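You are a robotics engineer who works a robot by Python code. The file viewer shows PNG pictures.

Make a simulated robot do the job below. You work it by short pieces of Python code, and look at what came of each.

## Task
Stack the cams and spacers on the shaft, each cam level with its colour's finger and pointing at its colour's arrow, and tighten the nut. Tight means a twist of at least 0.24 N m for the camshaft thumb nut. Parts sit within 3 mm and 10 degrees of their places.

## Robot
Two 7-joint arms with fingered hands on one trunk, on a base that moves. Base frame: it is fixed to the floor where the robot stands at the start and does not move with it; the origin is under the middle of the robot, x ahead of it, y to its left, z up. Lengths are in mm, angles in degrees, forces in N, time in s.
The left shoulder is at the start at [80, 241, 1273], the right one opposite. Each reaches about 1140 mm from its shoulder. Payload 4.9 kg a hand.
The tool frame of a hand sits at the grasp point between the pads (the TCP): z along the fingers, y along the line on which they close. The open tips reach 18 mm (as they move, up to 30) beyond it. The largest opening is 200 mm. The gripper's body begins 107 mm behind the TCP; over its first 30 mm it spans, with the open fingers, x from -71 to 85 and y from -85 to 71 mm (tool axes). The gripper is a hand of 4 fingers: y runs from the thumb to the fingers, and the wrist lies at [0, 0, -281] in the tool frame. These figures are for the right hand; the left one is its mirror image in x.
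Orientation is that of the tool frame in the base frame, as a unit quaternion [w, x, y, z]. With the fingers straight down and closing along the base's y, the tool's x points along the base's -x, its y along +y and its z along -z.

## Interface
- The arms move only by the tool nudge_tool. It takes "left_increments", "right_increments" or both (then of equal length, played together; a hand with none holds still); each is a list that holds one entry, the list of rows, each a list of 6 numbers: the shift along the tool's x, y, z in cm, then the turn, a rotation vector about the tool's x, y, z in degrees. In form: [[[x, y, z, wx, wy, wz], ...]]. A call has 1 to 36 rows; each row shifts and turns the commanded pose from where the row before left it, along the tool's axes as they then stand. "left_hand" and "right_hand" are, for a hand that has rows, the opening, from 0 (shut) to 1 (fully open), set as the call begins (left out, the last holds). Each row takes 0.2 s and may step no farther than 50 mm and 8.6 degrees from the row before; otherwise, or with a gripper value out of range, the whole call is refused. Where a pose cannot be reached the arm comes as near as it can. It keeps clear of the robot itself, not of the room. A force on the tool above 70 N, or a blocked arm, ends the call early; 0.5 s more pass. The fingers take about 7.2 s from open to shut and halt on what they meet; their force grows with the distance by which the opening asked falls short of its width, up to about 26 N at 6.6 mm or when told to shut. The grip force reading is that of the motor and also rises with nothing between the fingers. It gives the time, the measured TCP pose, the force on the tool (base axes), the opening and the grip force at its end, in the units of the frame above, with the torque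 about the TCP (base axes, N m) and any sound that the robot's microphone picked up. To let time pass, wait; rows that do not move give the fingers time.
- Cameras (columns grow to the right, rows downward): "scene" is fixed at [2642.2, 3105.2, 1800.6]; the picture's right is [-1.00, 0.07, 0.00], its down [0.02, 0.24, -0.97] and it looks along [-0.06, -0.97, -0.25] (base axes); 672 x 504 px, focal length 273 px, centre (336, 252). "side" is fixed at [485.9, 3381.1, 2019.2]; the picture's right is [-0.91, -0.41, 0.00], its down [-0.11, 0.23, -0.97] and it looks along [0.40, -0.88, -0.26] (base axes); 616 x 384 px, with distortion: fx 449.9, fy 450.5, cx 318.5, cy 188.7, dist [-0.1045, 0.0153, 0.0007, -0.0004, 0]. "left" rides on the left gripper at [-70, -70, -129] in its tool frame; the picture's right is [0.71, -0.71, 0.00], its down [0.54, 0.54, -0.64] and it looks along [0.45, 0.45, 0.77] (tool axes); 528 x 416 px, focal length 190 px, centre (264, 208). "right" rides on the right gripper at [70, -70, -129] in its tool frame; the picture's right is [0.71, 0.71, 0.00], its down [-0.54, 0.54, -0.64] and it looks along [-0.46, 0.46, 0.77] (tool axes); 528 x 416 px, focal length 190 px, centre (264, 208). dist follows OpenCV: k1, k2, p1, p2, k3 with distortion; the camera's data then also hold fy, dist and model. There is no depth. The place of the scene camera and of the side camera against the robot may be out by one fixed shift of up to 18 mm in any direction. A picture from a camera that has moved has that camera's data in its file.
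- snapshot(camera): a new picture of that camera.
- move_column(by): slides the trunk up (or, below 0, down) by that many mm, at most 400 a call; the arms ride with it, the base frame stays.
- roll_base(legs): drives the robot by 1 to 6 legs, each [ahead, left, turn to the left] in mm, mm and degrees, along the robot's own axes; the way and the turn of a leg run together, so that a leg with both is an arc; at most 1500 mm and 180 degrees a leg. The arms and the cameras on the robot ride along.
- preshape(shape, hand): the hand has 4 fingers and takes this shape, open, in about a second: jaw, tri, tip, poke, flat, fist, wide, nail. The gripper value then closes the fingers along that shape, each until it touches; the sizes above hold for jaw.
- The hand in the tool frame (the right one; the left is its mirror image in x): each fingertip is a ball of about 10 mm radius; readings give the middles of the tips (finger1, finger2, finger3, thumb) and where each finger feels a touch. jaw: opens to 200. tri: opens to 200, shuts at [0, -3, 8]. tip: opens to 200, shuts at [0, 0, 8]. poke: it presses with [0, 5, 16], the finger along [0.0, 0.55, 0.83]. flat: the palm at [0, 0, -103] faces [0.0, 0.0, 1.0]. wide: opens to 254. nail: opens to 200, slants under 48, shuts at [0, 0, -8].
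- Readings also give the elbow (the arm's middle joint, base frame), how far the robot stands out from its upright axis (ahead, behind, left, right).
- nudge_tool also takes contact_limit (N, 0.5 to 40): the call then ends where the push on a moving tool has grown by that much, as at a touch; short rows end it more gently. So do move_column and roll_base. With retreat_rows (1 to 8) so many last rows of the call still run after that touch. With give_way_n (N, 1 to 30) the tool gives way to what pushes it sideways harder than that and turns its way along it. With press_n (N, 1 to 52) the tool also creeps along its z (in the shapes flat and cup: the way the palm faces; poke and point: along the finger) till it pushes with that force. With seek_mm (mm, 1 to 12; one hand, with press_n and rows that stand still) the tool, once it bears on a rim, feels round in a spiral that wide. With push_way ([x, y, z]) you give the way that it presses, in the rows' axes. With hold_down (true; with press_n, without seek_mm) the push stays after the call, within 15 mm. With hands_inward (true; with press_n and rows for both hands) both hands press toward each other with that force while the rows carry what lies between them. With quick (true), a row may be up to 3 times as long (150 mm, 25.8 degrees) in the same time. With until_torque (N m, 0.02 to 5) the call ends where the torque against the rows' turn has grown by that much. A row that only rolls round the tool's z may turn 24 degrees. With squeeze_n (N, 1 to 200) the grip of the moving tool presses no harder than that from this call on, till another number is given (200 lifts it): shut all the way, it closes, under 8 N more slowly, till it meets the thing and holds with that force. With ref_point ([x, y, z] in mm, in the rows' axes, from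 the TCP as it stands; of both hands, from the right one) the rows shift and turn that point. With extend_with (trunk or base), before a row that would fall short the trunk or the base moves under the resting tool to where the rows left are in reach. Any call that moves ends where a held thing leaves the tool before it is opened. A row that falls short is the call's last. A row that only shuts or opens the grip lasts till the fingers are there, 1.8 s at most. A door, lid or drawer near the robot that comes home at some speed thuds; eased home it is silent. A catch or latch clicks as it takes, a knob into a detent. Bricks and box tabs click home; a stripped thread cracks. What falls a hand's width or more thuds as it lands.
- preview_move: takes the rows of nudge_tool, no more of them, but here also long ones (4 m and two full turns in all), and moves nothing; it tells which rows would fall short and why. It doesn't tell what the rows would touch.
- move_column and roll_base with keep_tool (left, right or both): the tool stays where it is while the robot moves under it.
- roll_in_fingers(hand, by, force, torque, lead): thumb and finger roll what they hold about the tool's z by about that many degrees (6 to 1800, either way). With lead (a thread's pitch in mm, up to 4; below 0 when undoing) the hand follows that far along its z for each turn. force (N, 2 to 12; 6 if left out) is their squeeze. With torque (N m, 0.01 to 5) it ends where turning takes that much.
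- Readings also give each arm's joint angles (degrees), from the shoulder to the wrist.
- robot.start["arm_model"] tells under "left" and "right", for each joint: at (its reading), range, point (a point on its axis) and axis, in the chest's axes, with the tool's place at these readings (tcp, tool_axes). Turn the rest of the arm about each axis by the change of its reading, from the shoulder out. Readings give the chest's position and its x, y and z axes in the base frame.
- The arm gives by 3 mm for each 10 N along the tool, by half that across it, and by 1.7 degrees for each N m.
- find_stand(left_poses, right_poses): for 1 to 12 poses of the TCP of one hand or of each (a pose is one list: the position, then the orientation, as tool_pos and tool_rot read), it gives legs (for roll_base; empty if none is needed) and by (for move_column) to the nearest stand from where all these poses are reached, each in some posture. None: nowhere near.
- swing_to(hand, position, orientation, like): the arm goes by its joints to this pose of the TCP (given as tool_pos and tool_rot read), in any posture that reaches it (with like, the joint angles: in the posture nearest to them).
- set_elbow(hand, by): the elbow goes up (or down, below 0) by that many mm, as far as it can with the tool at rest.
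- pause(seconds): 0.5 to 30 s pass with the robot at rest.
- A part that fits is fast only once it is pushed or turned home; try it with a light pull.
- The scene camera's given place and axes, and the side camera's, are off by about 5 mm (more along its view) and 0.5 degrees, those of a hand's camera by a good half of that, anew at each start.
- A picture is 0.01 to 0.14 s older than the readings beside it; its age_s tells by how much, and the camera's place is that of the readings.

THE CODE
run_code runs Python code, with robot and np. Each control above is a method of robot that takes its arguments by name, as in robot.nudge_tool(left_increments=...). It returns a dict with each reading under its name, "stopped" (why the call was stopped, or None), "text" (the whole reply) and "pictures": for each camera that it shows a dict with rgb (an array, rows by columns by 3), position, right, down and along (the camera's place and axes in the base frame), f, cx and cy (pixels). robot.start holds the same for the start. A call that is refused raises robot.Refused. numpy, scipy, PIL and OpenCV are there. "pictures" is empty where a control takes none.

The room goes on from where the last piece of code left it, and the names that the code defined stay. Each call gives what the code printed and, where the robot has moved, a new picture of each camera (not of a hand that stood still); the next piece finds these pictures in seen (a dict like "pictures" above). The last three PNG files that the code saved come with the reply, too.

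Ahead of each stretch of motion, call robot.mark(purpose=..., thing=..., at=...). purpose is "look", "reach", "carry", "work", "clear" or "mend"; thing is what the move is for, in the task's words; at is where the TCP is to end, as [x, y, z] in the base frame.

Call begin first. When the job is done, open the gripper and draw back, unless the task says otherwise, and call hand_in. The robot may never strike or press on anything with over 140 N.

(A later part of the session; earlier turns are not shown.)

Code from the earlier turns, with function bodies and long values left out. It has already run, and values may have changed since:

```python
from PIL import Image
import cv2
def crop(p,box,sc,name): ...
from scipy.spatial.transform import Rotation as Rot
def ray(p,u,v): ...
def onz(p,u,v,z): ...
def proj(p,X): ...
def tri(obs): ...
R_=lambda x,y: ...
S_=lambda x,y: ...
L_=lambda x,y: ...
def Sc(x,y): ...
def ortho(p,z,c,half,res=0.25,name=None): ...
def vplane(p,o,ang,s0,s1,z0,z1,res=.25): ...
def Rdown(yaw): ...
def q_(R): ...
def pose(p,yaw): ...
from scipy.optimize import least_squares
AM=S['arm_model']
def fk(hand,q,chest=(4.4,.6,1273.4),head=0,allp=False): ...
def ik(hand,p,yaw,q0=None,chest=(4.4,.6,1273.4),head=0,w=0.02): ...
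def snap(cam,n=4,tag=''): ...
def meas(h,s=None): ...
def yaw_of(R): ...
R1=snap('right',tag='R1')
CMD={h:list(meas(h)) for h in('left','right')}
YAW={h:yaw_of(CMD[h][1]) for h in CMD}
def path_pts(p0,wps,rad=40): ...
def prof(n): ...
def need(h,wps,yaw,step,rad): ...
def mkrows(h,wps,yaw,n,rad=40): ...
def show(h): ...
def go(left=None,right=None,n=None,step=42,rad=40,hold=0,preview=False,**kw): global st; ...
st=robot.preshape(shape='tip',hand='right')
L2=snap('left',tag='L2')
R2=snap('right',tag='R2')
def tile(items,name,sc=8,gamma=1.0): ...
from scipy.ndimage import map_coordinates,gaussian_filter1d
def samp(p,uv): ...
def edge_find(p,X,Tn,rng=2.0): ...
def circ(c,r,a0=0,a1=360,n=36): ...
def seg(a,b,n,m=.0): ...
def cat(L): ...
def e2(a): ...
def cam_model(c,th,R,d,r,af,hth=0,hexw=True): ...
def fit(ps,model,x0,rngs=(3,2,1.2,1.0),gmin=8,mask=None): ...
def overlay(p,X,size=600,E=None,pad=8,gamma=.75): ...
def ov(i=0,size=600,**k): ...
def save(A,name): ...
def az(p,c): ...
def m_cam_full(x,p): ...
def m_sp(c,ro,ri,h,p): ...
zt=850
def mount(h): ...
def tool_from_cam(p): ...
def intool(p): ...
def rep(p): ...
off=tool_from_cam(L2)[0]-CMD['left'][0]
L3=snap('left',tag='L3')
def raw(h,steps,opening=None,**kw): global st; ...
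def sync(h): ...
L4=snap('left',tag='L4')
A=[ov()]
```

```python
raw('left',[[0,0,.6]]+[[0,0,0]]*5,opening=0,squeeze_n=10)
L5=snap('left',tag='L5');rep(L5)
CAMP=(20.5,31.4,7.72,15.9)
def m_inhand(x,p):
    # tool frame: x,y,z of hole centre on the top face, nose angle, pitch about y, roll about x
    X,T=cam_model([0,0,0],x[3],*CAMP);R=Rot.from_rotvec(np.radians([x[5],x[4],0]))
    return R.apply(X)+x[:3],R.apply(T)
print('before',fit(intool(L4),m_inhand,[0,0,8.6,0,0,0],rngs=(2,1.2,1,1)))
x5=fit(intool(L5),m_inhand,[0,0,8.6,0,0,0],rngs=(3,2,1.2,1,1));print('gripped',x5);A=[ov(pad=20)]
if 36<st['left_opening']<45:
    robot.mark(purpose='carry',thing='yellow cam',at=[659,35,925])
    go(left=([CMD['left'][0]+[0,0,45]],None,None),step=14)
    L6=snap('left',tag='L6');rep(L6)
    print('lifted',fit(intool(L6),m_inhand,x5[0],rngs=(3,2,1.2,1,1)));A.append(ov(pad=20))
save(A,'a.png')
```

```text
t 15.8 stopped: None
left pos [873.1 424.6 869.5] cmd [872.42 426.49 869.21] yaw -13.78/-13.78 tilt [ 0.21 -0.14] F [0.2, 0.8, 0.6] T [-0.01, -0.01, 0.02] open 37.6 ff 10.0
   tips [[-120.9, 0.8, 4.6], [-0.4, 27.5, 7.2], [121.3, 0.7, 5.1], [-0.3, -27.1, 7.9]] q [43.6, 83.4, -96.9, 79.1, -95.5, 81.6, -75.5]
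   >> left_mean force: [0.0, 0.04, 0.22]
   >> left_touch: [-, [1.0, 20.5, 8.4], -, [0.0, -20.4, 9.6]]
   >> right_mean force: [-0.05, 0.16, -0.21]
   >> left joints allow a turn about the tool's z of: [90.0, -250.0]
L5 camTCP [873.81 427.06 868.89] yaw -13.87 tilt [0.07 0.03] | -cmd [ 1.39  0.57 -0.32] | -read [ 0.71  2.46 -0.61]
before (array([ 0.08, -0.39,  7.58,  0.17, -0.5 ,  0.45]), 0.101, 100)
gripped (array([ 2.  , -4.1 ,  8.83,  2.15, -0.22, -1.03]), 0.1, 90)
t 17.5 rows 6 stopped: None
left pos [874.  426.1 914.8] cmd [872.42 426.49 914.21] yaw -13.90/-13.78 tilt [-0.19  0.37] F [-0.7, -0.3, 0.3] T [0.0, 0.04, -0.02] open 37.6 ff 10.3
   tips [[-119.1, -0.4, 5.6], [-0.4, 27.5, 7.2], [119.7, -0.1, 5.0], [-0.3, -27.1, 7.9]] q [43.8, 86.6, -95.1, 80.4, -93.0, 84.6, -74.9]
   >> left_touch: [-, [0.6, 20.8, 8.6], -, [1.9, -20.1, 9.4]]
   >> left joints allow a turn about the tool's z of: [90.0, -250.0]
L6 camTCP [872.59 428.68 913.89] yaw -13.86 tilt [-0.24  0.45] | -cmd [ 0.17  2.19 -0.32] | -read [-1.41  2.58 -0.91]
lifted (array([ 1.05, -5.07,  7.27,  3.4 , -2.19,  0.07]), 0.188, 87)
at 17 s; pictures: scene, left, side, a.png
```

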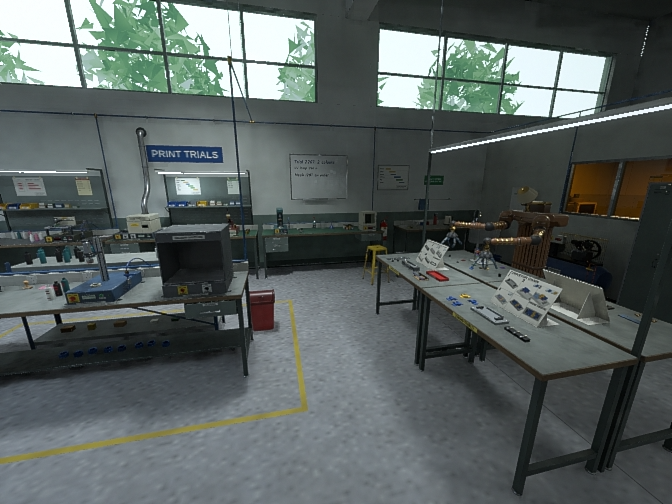

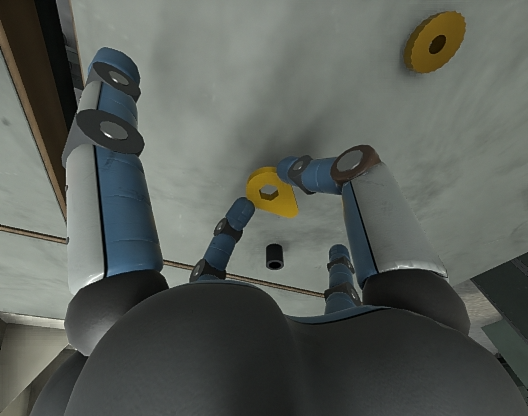

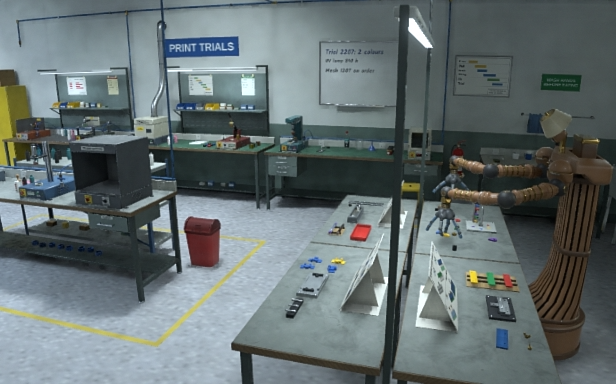

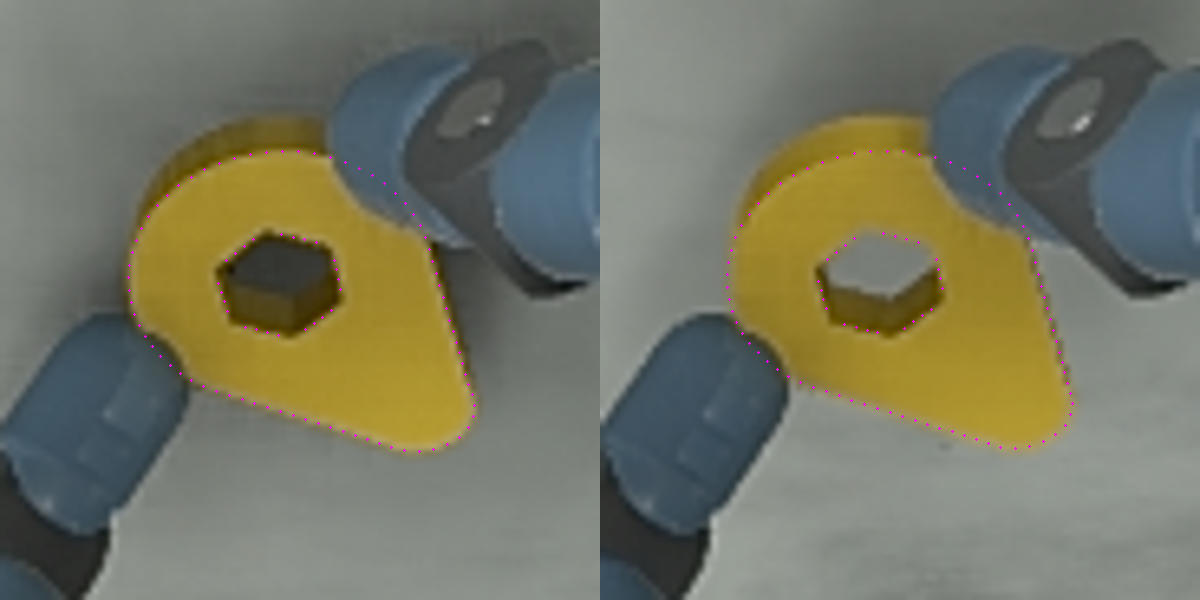

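```python
CMD['left'][0]=tool_from_cam(L6)[0]*.5+CMD['left'][0]*.5
go(left=([[850,385,1030],[715,138,1080]],-19,None),rad=120)
L7=snap('left',tag='L7');rep(L7)
go(left=([[662,39,1072]],-20,None),step=35)
L8=snap('left',tag='L8');rep(L8)
crop(L7,(228,0,528,260),4,'a.png');crop(L8,(120,30,400,290),4,'b.png')
```

```text
t 20.4 rows 12 stopped: None
left pos [ 715.1  134.4 1079.8] cmd [ 715.  138. 1080.] yaw -19.11/-19.00 tilt [-0.43  0.19] F [-0.5, -0.6, -0.5] T [-0.04, -0.03, -0.02] open 37.0 ff 9.7
   tips [[-119.1, -0.4, 5.6], [0.2, 28.2, 7.9], [119.7, -0.1, 5.0], [-0.3, -27.1, 7.9]] q [32.0, 98.7, -84.6, 111.5, -80.0, 92.1, -37.1]
   >> left_touch: [-, [1.4, 20.8, 9.4], -, [0.9, -19.6, 9.9]]
   >> left joints allow a turn about the tool's z of: [40.0, -220.0]
L7 camTCP [ 715.93  134.66 1079.75] yaw -19.02 tilt [-0.42  0.28] | -cmd [ 0.93 -3.34 -0.25] | -read [ 0.83  0.26 -0.05]
t 21.7 rows 6 stopped: None
left pos [ 703.7  116.  1078.2] cmd [ 662.   39. 1072.] yaw -19.11/-20.00 tilt [-0.43  0.19] F [0.5, 0.3, 0.0] T [0.0, 0.0, -0.03] open 37.0 ff 10.0
   tips [[-119.1, -0.4, 5.6], [0.2, 28.2, 7.9], [119.7, -0.1, 5.0], [-0.3, -27.1, 7.9]] q [30.3, 98.7, -84.9, 112.8, -80.0, 91.6, -34.2]
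   >> left_touch: [-, [2.8, 21.3, 10.3], -, [1.0, -20.3, 10.6]]
   >> left hand out of reach, approached as far as the arm can: row 2 (row 2: the arm would meet the other arm; short by 4.0 mm and 0.0 degrees)
   >> left joints allow a turn about the tool's z of: [30.0, -210.0]
L8 camTCP [ 703.27  116.21 1076.5 ] yaw -19.17 tilt [-0.42  0.24] | -cmd [41.27 77.21  4.5 ] | -read [-0.43  0.21 -1.7 ]
at 22 s; pictures: scene, left, side, a.png, b.png
```

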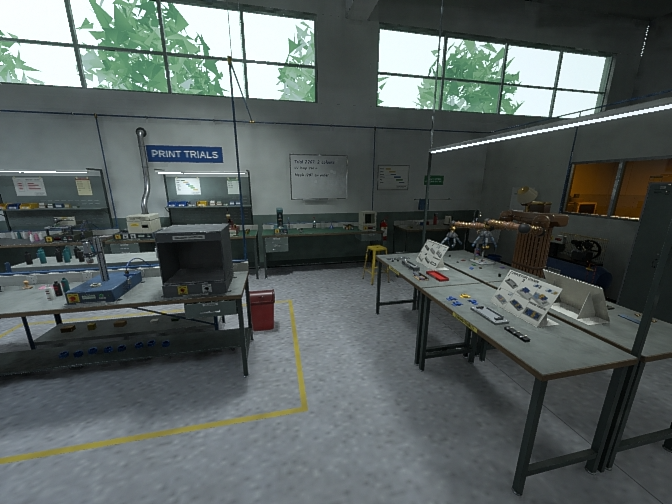

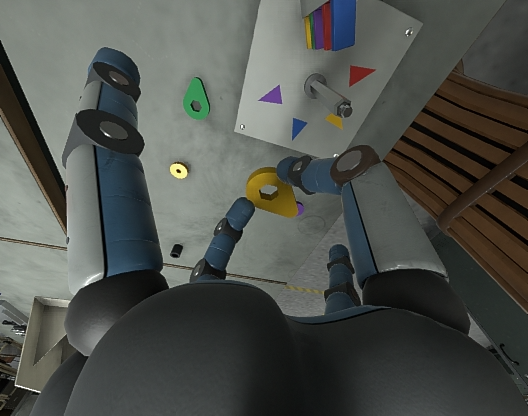

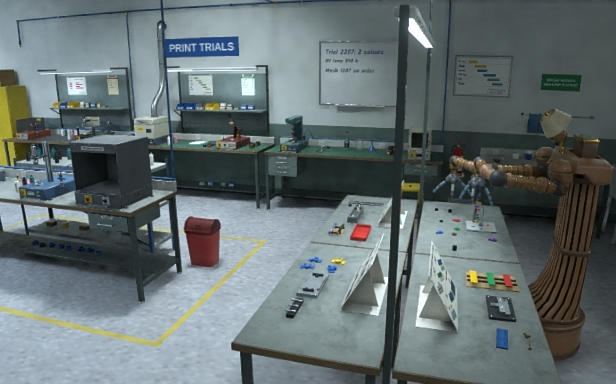

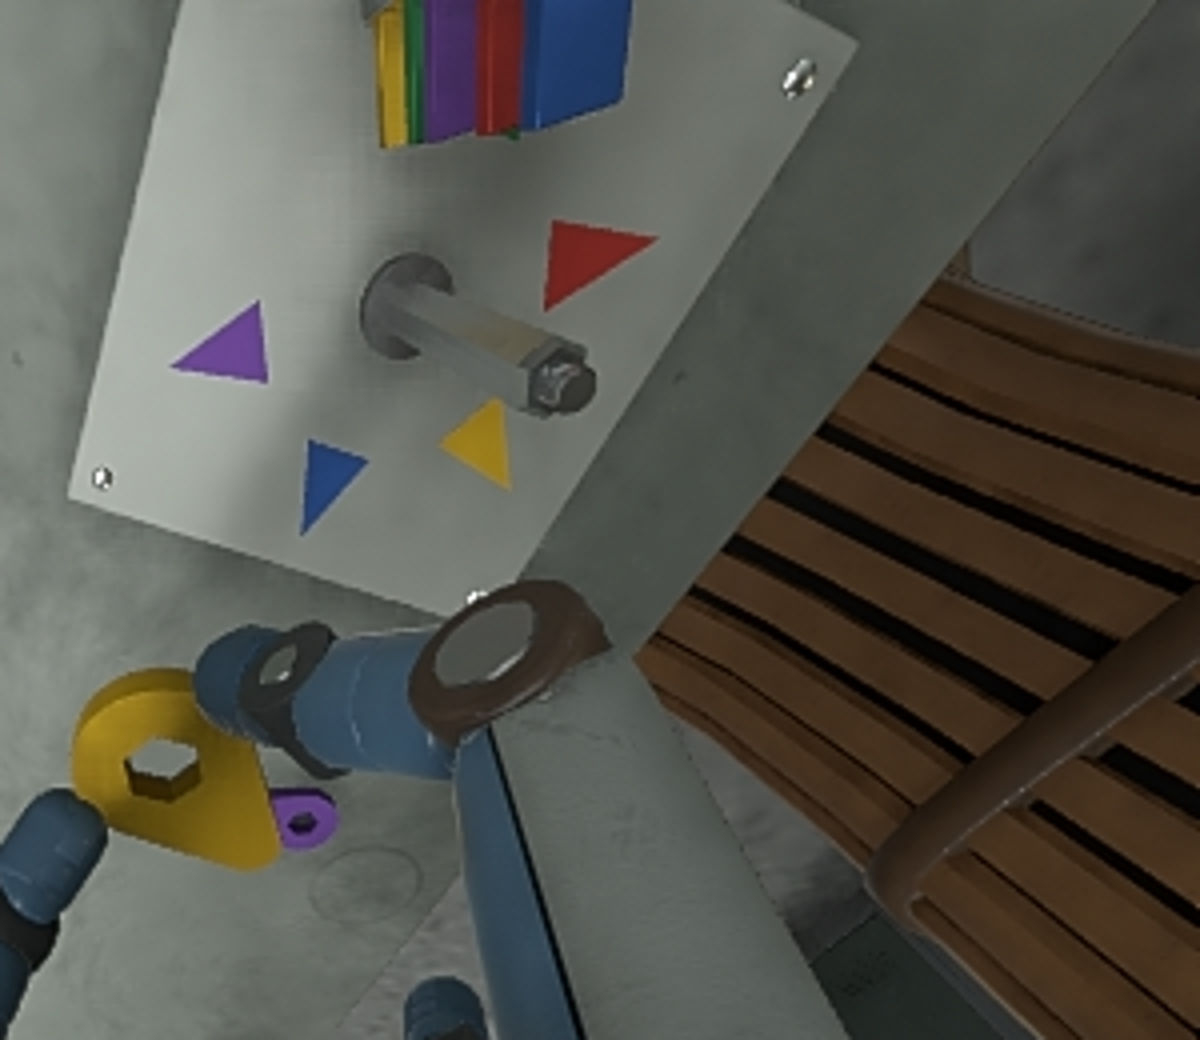

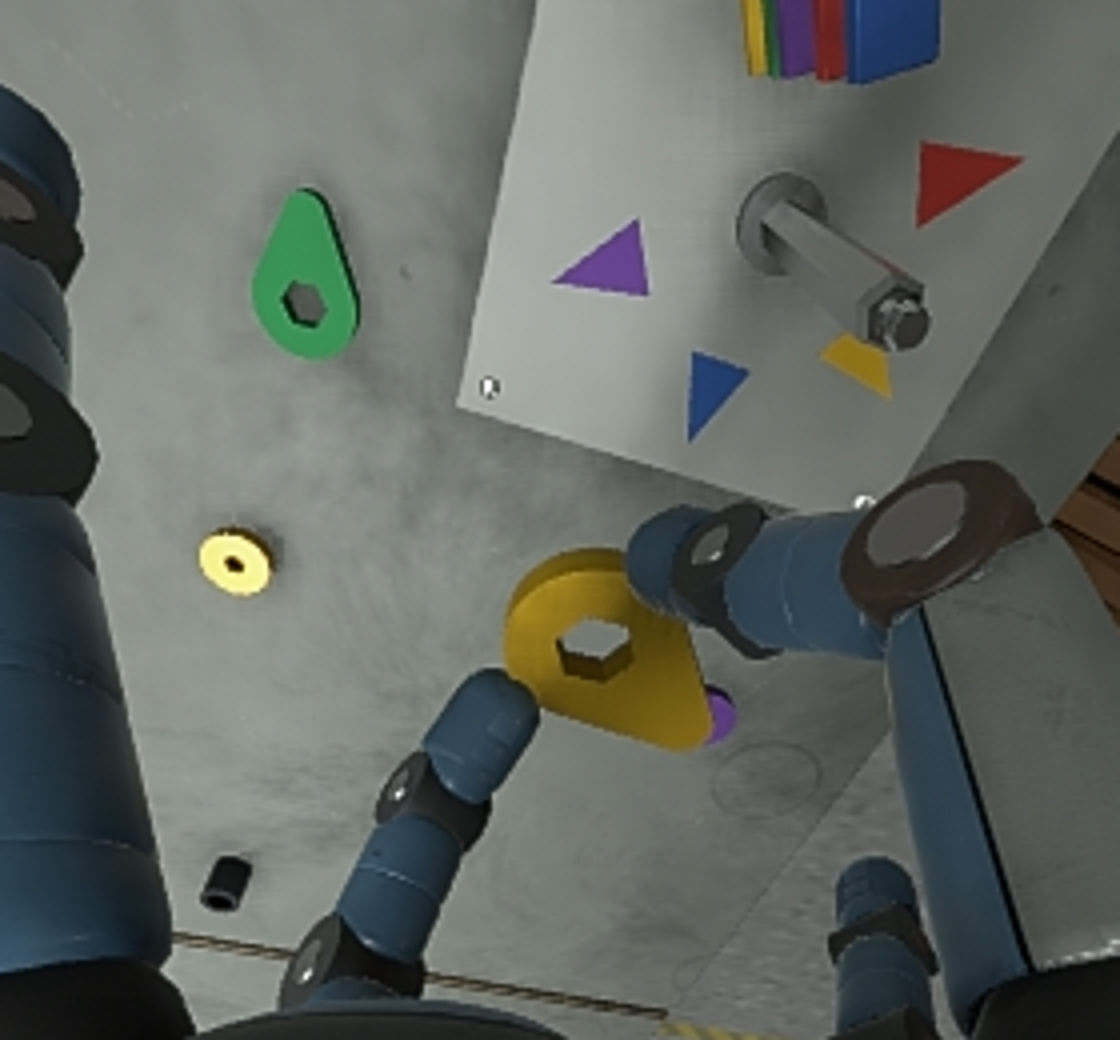

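```python
sync('left')
print(st['right_elbow'],st['left_elbow'],st['chest position'])
CH=np.array(st['chest position'])
qm,e=ik('right',np.array([924,-246,1000]),8,q0=[45,92,-91,90,-88,89,-50],chest=CH,head=8);print(qm,e)
robot.mark(purpose='reach',thing='first spacer',at=[924,-246,990])
try:
    st=robot.swing_to(hand='right',position=[924,-246,990],orientation=[float(a) for a in q_(Rdown(8))],like=[float(a) for a in qm]);print(st['text'])
except robot.Refused as ex: print('refused',ex)
```

```text
[616.3, 33.8, 1288.1] [552.0, 501.3, 1346.0] [141.6, 11.4, 1274.2]
[  42.75  124.   -137.78  116.84 -116.7    29.9  -172.  ] 170.19185089893386
refused it found no way there; nothing moved
at 22 s; pictures: scene, side
```

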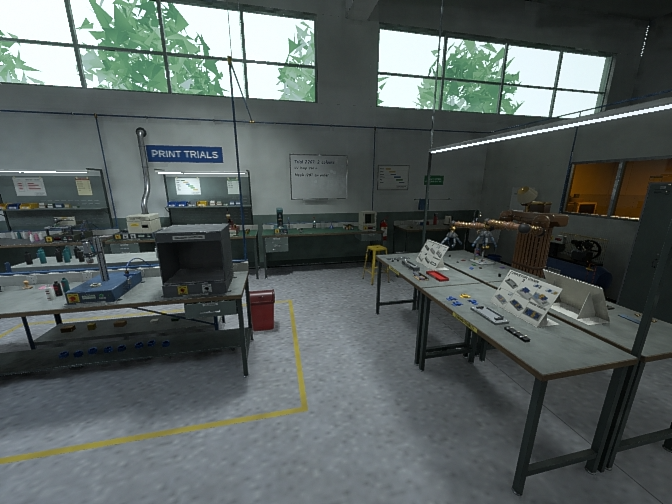

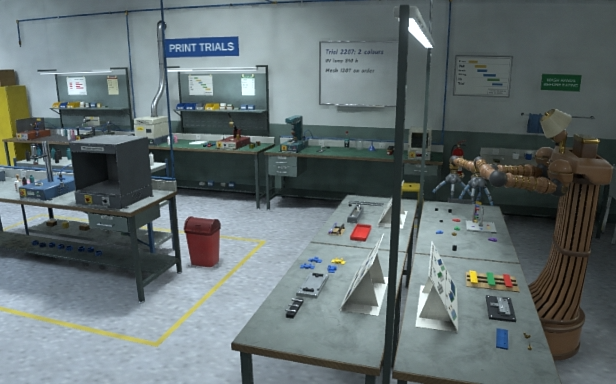

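```python
print(fk('right',st['right_joint angles'],CH,8,True))
print(fk('left',st['left_joint angles'],CH,8,True))
rng=np.random.default_rng(0);rg=np.array(AM['right']['range'])
sol=[]
for i in range(40):
    q0=rng.uniform(rg[:,0],rg[:,1]);q,e=ik('right',np.array([924,-246,1000]),8,q0=q0,chest=CH,head=8,w=.002)
    if e<1: sol.append(np.r_[q,fk('right',q,CH,8,True)[2][3]])
print(np.array(sorted(sol,key=lambda s:s[8])).round(0))
print(fk('right',[45,92,-91,90,-88,89,-50],CH,8,True))
```

```text
(array([ 918.49, -253.97, 1005.37]), array([[-0.99, -0.14,  0.  ],
       [-0.14,  0.99,  0.  ],
       [-0.  ,  0.  , -1.  ]]), array([[ 249.37, -218.96, 1384.7 ],
       [ 249.41, -218.94, 1274.4 ],
       [ 352.48, -133.25, 1279.5 ],
       [ 619.63,   34.76, 1290.85],
       [ 736.44,  -39.61, 1290.43],
       [ 917.36, -254.21, 1286.08],
       [ 917.6 , -254.15, 1216.07]]))
(array([ 700.  ,  113.04, 1081.31]), array([[-0.94,  0.33, -0.  ],
       [ 0.33,  0.94,  0.01],
       [ 0.  ,  0.  , -1.  ]]), array([[ 182.31,  258.26, 1384.68],
       [ 182.35,  258.25, 1274.38],
       [ 286.42,  340.49, 1294.66],
       [ 554.34,  499.56, 1345.58],
       [ 627.9 ,  382.66, 1355.76],
       [ 700.5 ,  111.56, 1362.02],
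       [ 700.4 ,  111.95, 1292.02]]))
[[  52.   81.  -79.   88.   81. -100.  -55.  599. -495. 1213.]
 [  49.  108. -111.   88.  110.  -71.  -58.  598. -472. 1402.]
 [  48.  111. -114.   88.  -67.   68.  121.  598. -463. 1418.]
 [  47.   68.  -62.   88.   64. -115.  -60.  601. -453. 1122.]
 [  47.   68.  -62.   88.   64. -115.  -60.  601. -453. 1122.]
 [  47.   68.  -62.   88. -116.  115.  120.  601. -453. 1123.]
 [  47.   68.  -62.   88. -116.  115.  120.  601. -453. 1123.]
 [  47.   68.  -62.   88. -116.  115.  120.  601. -453. 1123.]
 [  38.  124. -136.   88.  -45.   54.  110.  600. -387. 1499.]
 [  38.  124. -137.   88.  -45.   54.  110.  600. -386. 1499.]
 [ -17.  124.  137.   88.   45.   54.   49.  613.  -81. 1499.]
 [ -17.  124.  137.   88. -135.  -54. -131.  613.  -80. 1499.]
 [ -26.   68.   62.   88.  116.  115.   39.  619.  -14. 1122.]
 [ -26.   68.   62.   88.  116.  115.   39.  619.  -14. 1122.]
 [ -26.   68.   62.   88.  -64. -115. -141.  619.  -14. 1122.]
 [ -26.   68.   62.   88.  -64. -115. -141.  619.  -14. 1122.]
 [ -26.   68.   62.   88.  -64. -115. -141.  619.  -14. 1122.]
 [ -28.  111.  114.   88. -113.  -69. -142.  616.   -3. 1416.]
 [ -28.  109.  111.   88. -111.  -70. -143.  617.    4. 1405.]
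 [ -30.   76.   73.   88.  -75. -106. -144.  619.   15. 1175.]
 [ -30.  103.  104.   88.   76.   77.   35.  618.   21. 1364.]
 [ -31.  101.  101.   88. -101.  -79. -145.  618.   26. 1351.]
 [ -31.   98.   98.   88.   82.   82.   34.  619.   31. 1329.]
 [ -31.   98.   98.   88.  -98.  -83. -146.  619.   31. 1328.]]
(array([ 912.98, -150.16, 1002.78]), array([[ 0.97,  0.22,  0.  ],
       [ 0.22, -0.97,  0.  ],
       [ 0.  , -0.  , -1.  ]]), array([[ 249.37, -218.96, 1384.7 ],
       [ 249.39, -218.99, 1274.4 ],
       [ 356.51, -299.59, 1279.03],
       [ 631.34, -454.79, 1289.26],
       [ 743.94, -374.2 , 1288.37],
       [ 912.97, -150.12, 1283.49],
       [ 912.98, -150.15, 1213.49]]))
at 22 s; pictures: none, as the robot has not moved
```

```python
for like in ([52,92,-91,88,92,-89,-55],[52,92,-91,88,-88,89,125]):
    try:
        st=robot.swing_to(hand='right',position=[924,-246,990],orientation=[float(a) for a in q_(Rdown(8))],like=[float(a) for a in like]);print(st['text']);break
    except robot.Refused as ex: print('refused',ex)
```

```text
refused it found no way there; nothing moved
refused it found no way there; nothing moved
at 22 s; pictures: scene, side
```

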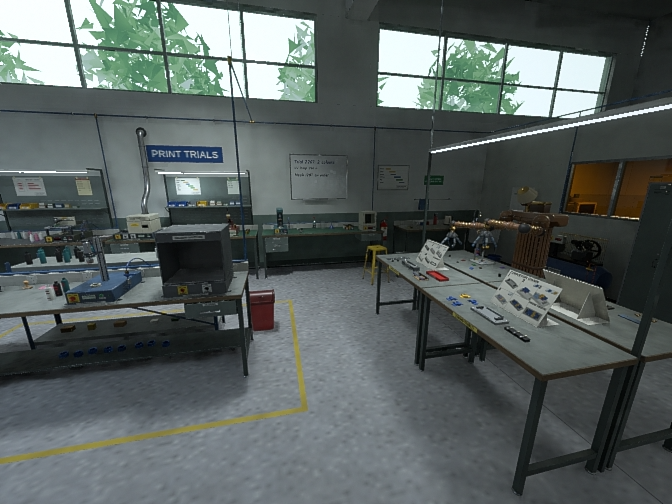

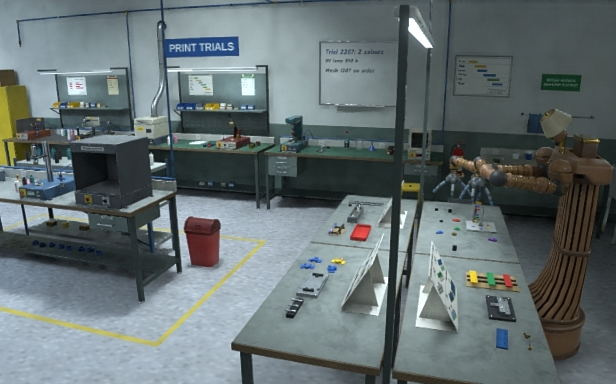

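```python
crop(R2,(0,80,160,240),6,'a.png')
sd_=snap('side');crop(sd_,(380,130,616,384),4,'b.png')
print('table back corner',onz(R2,1,114,850),'back edge',onz(R2,100,172,850),onz(R2,310,290,850),'post',onz(R2,40,150,850),onz(R2,20,131,850),onz(R2,57,148,850))
CH2=CH+Rot.from_euler('z',8,degrees=True).apply([32,-270,0]);print(CH2)
for k,p in dict(shaftHi=[659,35,1070],shaftLo=[659,35,925],spA=[924,-246,875],green=[818,138,869],spC=[953,17,869],purple=[547,265,869],purpleHi=[547,265,1000],mid=[600,150,1070],spD=[780,547,880],red=[836,-48,869],spB=[1038,-248,872],spBhi=[1038,-248,950],blue=[921,268,869]).items():
    q,e=ik('left',np.array(p),0,q0=[45,92,-91,90,-88,89,-30],chest=CH2,head=8);print(k,q.round(0),round(e,1),fk('left',q,CH2,8,True)[2][3].round(0))
```

```text
table back corner [1185.92 -491.91  850.  ] back edge [1170.81 -369.97  850.  ] [1082.75  190.89  850.  ] post [1204.65 -442.65  850.  ] [1193.55 -469.6   850.  ] [1180.26 -428.22  850.  ]
[ 210.87 -251.52 1274.2 ]
shaftHi [ 61.  96. -81. 134. -80.  92. -24.] 0.0 [ 452.  394. 1328.]
shaftLo [  60.   88. -100.  134.  -98.   85.  -24.] 0.0 [ 456.  394. 1251.]
spA [  9.  83. -96.  77. -95.  82. -30.] 0.0 [ 687.   89. 1215.]
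green [  55.   85. -102.  104.  -98.   80.  -49.] 0.0 [ 487.  375. 1228.]
spC [ 32.  83. -98.  80. -95.  81. -49.] 0.0 [ 617.  250. 1217.]
purple [  94.   93. -111.  133. -103.   73.  -58.] 0.0 [ 195.  441. 1282.]
purpleHi [ 98.  92. -90. 136. -89.  89. -60.] 0.0 [ 169.  437. 1288.]
mid [ 80.  93. -79. 138. -80.  95. -40.] 0.0 [ 307.  440. 1306.]
spD [  69.   85.  -97.   64.  -92.   81. -102.] 0.0 [ 391.  420. 1226.]
red [  37.   83. -100.  103.  -99.   82.  -31.] 0.0 [ 593.  282. 1215.]
spB [ -5.  83. -94.  42. -92.  82. -51.] 0.0 [ 696.  -21. 1214.]
spBhi [ -3.  88. -93.  46. -90.  87. -49.] 0.0 [ 700.   -8. 1255.]
blue [ 50.  84. -98.  75. -94.  80. -73.] 0.0 [ 521.  351. 1221.]
at 22 s; pictures: a.png, b.png
```

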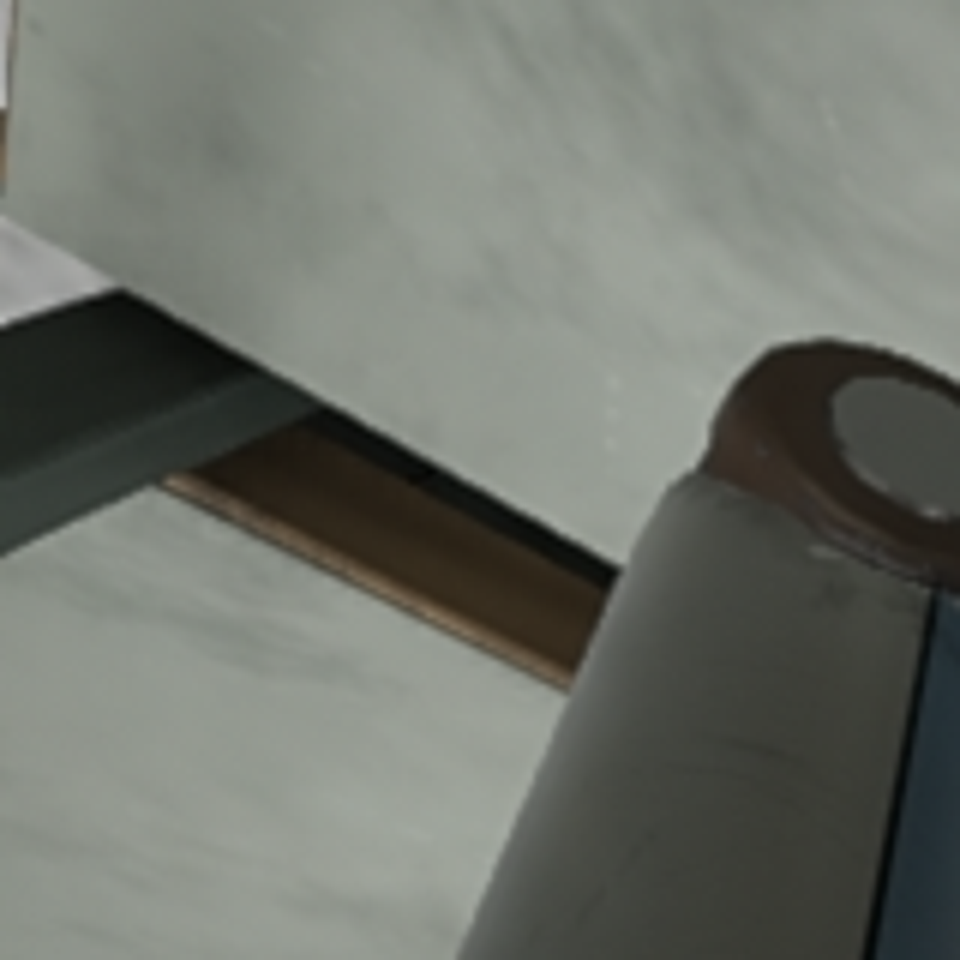

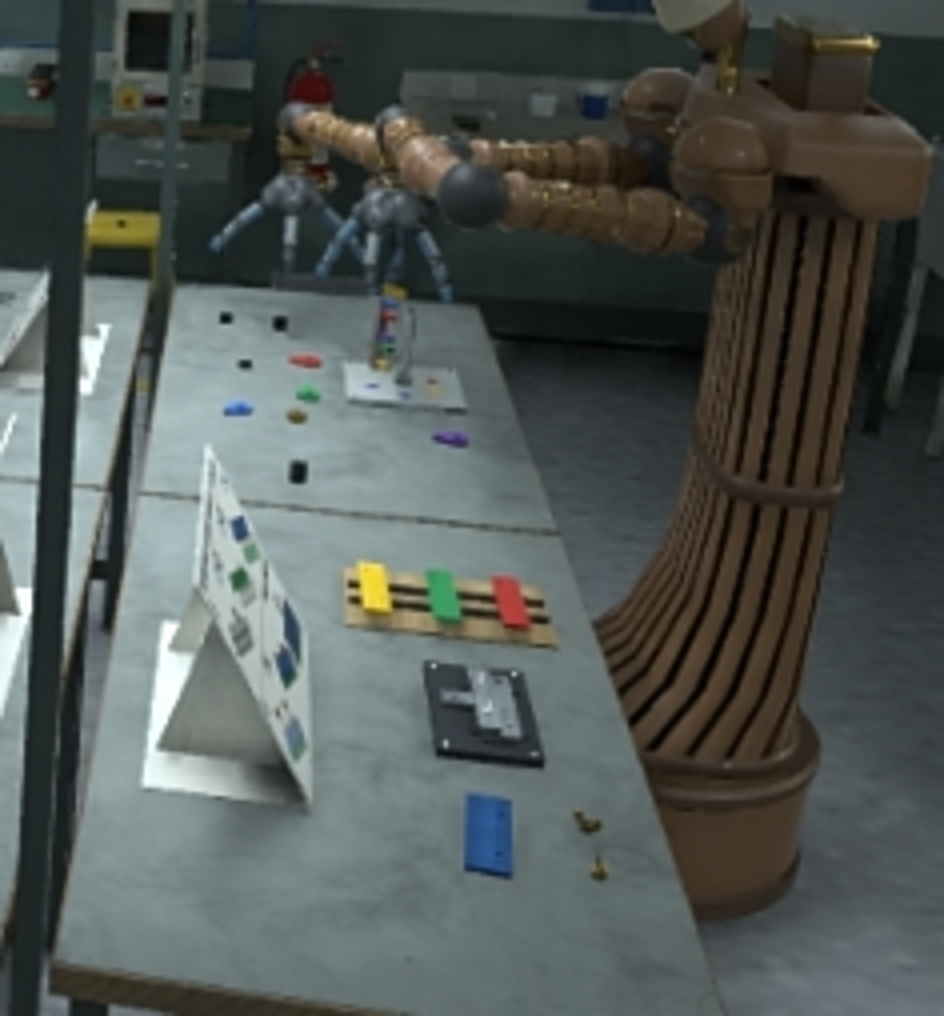

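```python
robot.mark(purpose='carry',thing='yellow cam',at=[659,35,925])
st=robot.roll_base(legs=[[28,-270,0]],keep_tool='left');print(st['text'])
sync('left');sync('right')
L9=snap('left',tag='L9');rep(L9);R3=snap('right',tag='R3')
go(left=([[662,39,1072]],-20,None),step=35,preview=True)
```

```text
time_s: 27.7
left_tool_pos: [704.4, 114.5, 1077.8]
left_tool_rot: [-0.004, 0.166, 0.986, 0.001]
left_force: [-0.2, 0.0, -0.2]
left_torque: [0.07, 0.0, 0.0]
left_opening: 36.9
left_finger_force: 10.2
left_shape: tip
left_fingertips: [[-119.1, -0.4, 5.6], [1.1, 27.3, 8.3], [119.7, -0.1, 5.0], [-0.3, -27.1, 7.9]]
left_touch: [-, [2.9, 21.3, 9.9], -, [0.9, -19.6, 10.0]]
left_joint angles: [65.3, 95.8, -81.0, 124.1, -80.3, 94.5, -57.5]
left_elbow: [413.3, 406.6, 1322.7]
right_tool_pos: [986.3, -517.1, 999.5]
right_tool_rot: [-0.001, -0.07, 0.998, 0.0]
right_force: [-0.7, 0.0, -0.1]
right_torque: [0.02, 0.02, -0.02]
right_opening: 57.3
right_finger_force: 0.1
right_shape: tip
right_fingertips: [[146.5, 0.2, -14.3], [0.2, 37.3, 7.6], [-146.3, 0.2, -15.2], [-0.3, -37.8, 7.7]]
right_joint angles: [-31.5, 92.2, 90.9, 89.4, 87.9, 89.0, 32.2]
right_elbow: [683.9, -230.9, 1291.6]
trunk travel left (down, up): [-290.0, 550.0]
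robot x, y, heading: [199.4, -255.3, 8.1]
stands out: [903.0, 300.0, 706.0, 462.0]
chest position: [206.6, -254.1, 1272.7]
chest axes: [[0.9902, 0.1396, -0.0049], [-0.1396, 0.9902, -0.0012], [0.0047, 0.0019, 1.0]]
L9 camTCP [ 703.16  114.29 1076.96] yaw -19.14 tilt [-0.31  0.33] | -cmd [0. 0. 0.] | -read [-1.24 -0.21 -0.84]
every row is in reach
left fingertips at the last pose, as now bent (base frame): [[776.0, -3.0, 1067.0], [672.0, 65.0, 1064.0], [550.0, 79.0, 1067.0], [654.0, 13.0, 1064.0]]
at 28 s; pictures: scene, right, side
```

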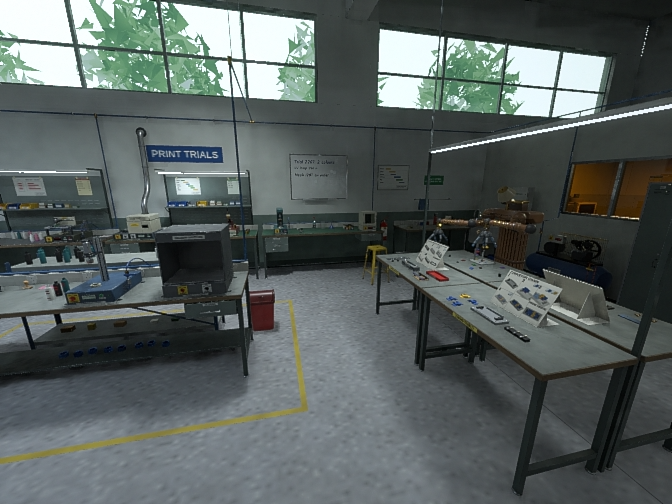

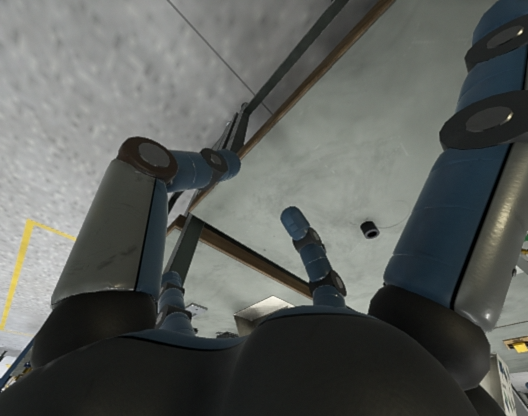

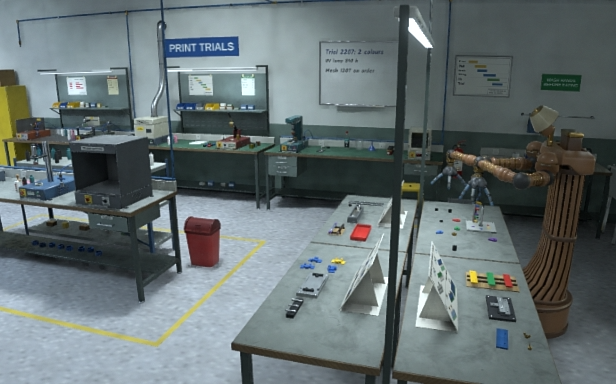

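```python
go(left=([[661,38,1070]],-20,None),step=35)
L10=snap('left',tag='L10');rep(L10)
tile([(L10,264,170,42),(L9,332,98,42)],'a.png',9,.8);crop(L10,(120,0,400,260),4,'b.png')
```

```text
t 29.6 rows 4 stopped: None
left pos [ 664.3   35.6 1069.9] cmd [ 661.   38. 1070.] yaw -20.04/-20.00 tilt [-0.27 -0.19] F [0.2, 0.1, 0.3] T [0.02, 0.01, 0.03] open 37.0 ff 10.1
   tips [[-119.1, -0.4, 5.6], [-0.4, 27.5, 7.8], [119.7, -0.1, 5.0], [-0.3, -27.1, 7.9]] q [60.3, 96.4, -80.9, 132.6, -79.0, 92.2, -45.1]
   >> left_touch: [-, [2.7, 20.6, 10.1], -, [1.0, -19.8, 10.7]]
   >> left joints allow a turn about the tool's z of: [130.0, -220.0]
L10 camTCP [ 662.53   37.03 1069.94] yaw -20.14 tilt [-0.36 -0.2 ] | -cmd [ 1.53 -0.97 -0.06] | -read [-1.77  1.43  0.04]
at 30 s; pictures: scene, left, side, a.png, b.png
```

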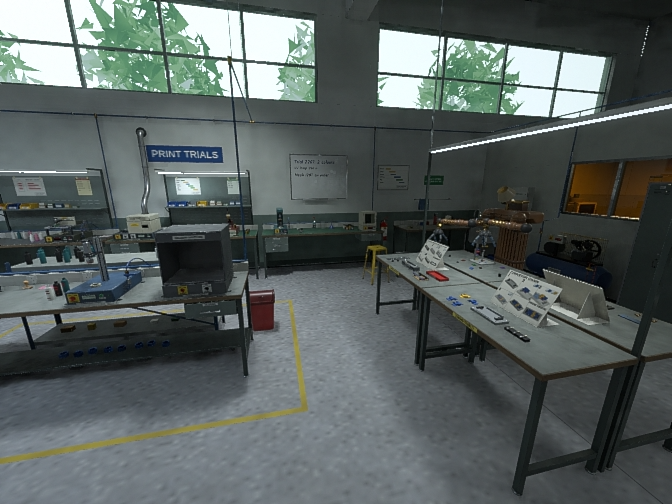

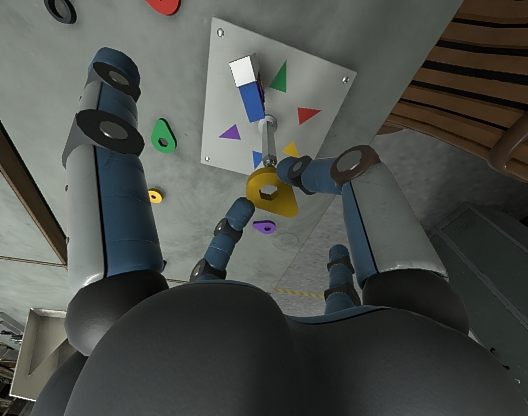

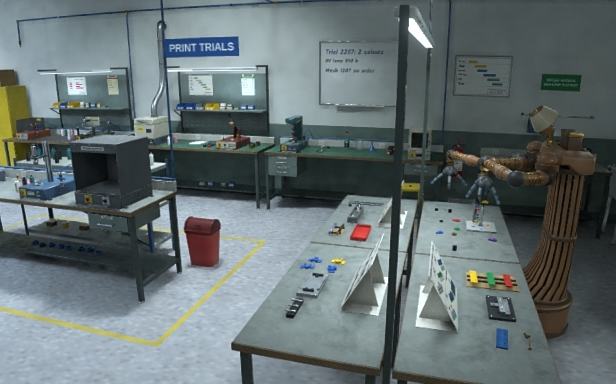

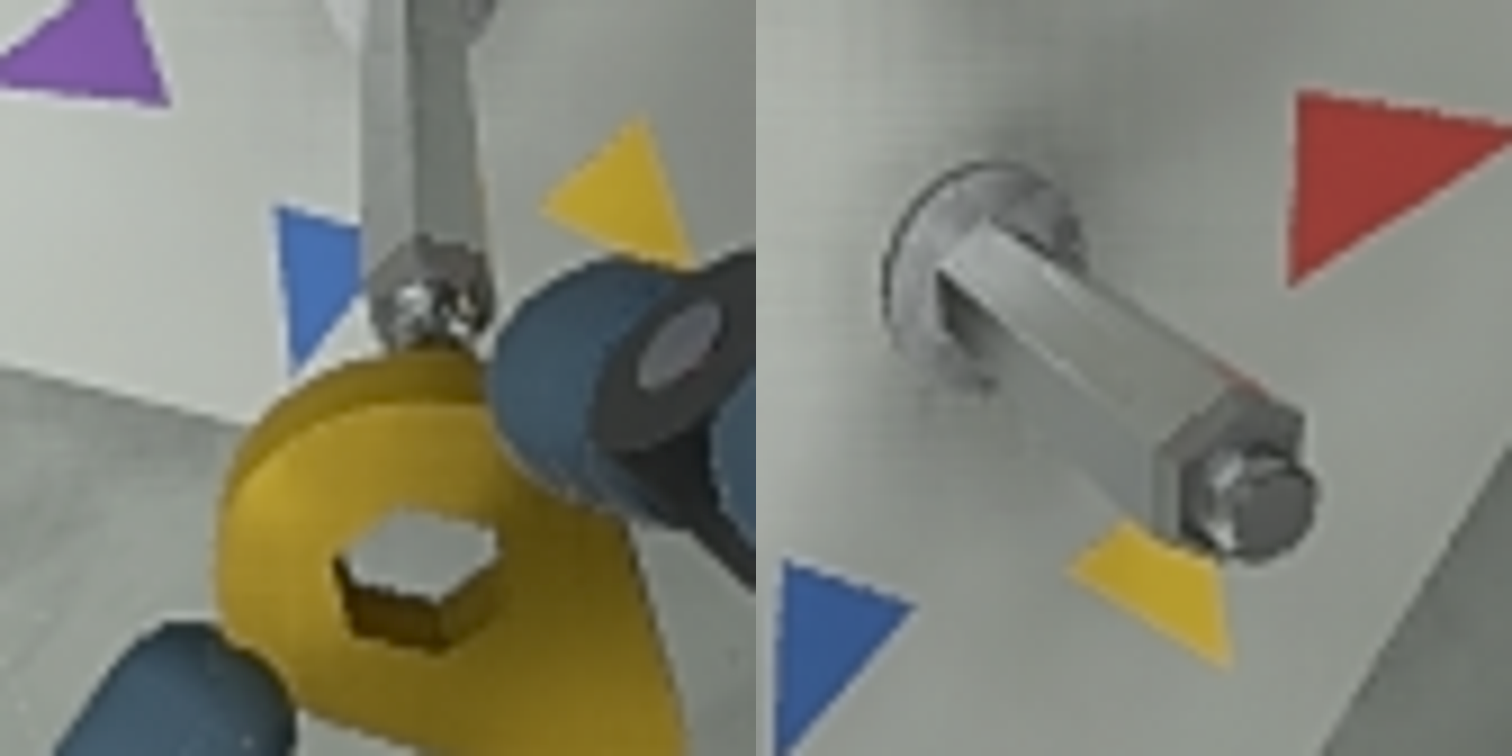

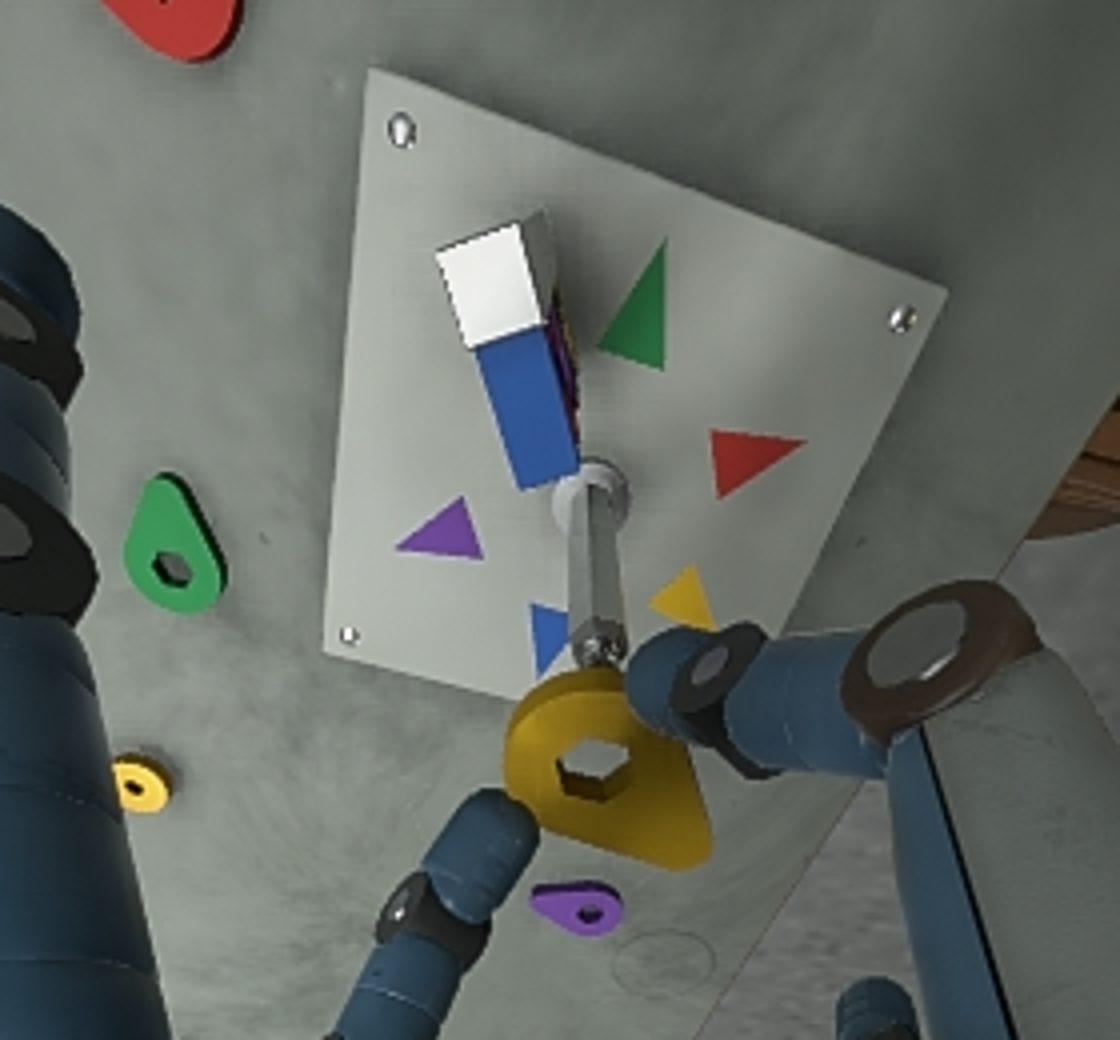

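```python
def poly(V,n,m=.12): return cat([seg(V[i],V[(i+1)%len(V)],n,m) for i in range(len(V))])
ARW=dict(purple=30,blue=90,yellow=150,red=210,green=270)
def fix_model(x,y,z,th,Sz,r1,r2,w):
    c=np.array([x,y,z]);L=[poly([c+Sz*2**.5*e2(th+45+90*k) for k in range(4)],16,.03)]
    for a in ARW.values():
        L.append(poly([c+r2*e2(th+a),c+r1*e2(th+a)+w*e2(th+a+90),c+r1*e2(th+a)-w*e2(th+a+90)],8,.15))
    return cat(L)
c4=lambda x,y,z=858:onz(L10,120+x/4,y/4,z)
cs=[c4(370,67),c4(948,290),c4(324,651)];c0=(cs[1]+cs[2])/2;print(cs,c0,np.linalg.norm(cs[0]-cs[1]),np.linalg.norm(cs[0]-cs[2]))
for q in [(667,236),(598,347),(665,372),(808,441),(710,430),(719,500),(394,549),(463,496),(484,560)]:
    d=c4(*q)-c0;print(np.hypot(*d[:2]).round(1),np.degrees(np.arctan2(d[1],d[0])).round(1))
A=[]
for p in (L7,L8,L9,L10):
    print(p['tag'],fit(p,lambda x,p:fix_model(x[0],x[1],858,*x[2:]),[c0[0],c0[1],8.2,105,55,86,14],rngs=(3,2,1.2,1),gmin=5));A.append(ov(size=700))
save(A[2:],'a.png')
```

```text
[array([775.28, -54.53, 858.  ]), array([567.88, -86.92, 858.  ]), array([742.7 , 151.83, 858.  ])] [655.29  32.46 858.  ] 209.9138033913323 208.92193632697945
90.7 -81.2
53.9 -66.6
53.3 -96.2
90.4 -141.6
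53.6 -127.1
54.3 -157.1
90.8 39.1
55.2 24.9
55.6 54.4
L7 (array([655.31,  32.56,   8.86, 105.73,  52.82,  90.92,  14.05]), 0.103, 147)
L8 (array([655.39,  33.32,   8.72, 105.28,  52.66,  90.75,  13.9 ]), 0.104, 146)
L9 (array([655.49,  32.5 ,   8.76, 105.49,  52.74,  90.83,  14.07]), 0.105, 148)
L10 (array([655.58,  33.38,   8.72, 105.53,  52.75,  90.62,  13.9 ]), 0.101, 172)
at 30 s; pictures: a.png
```

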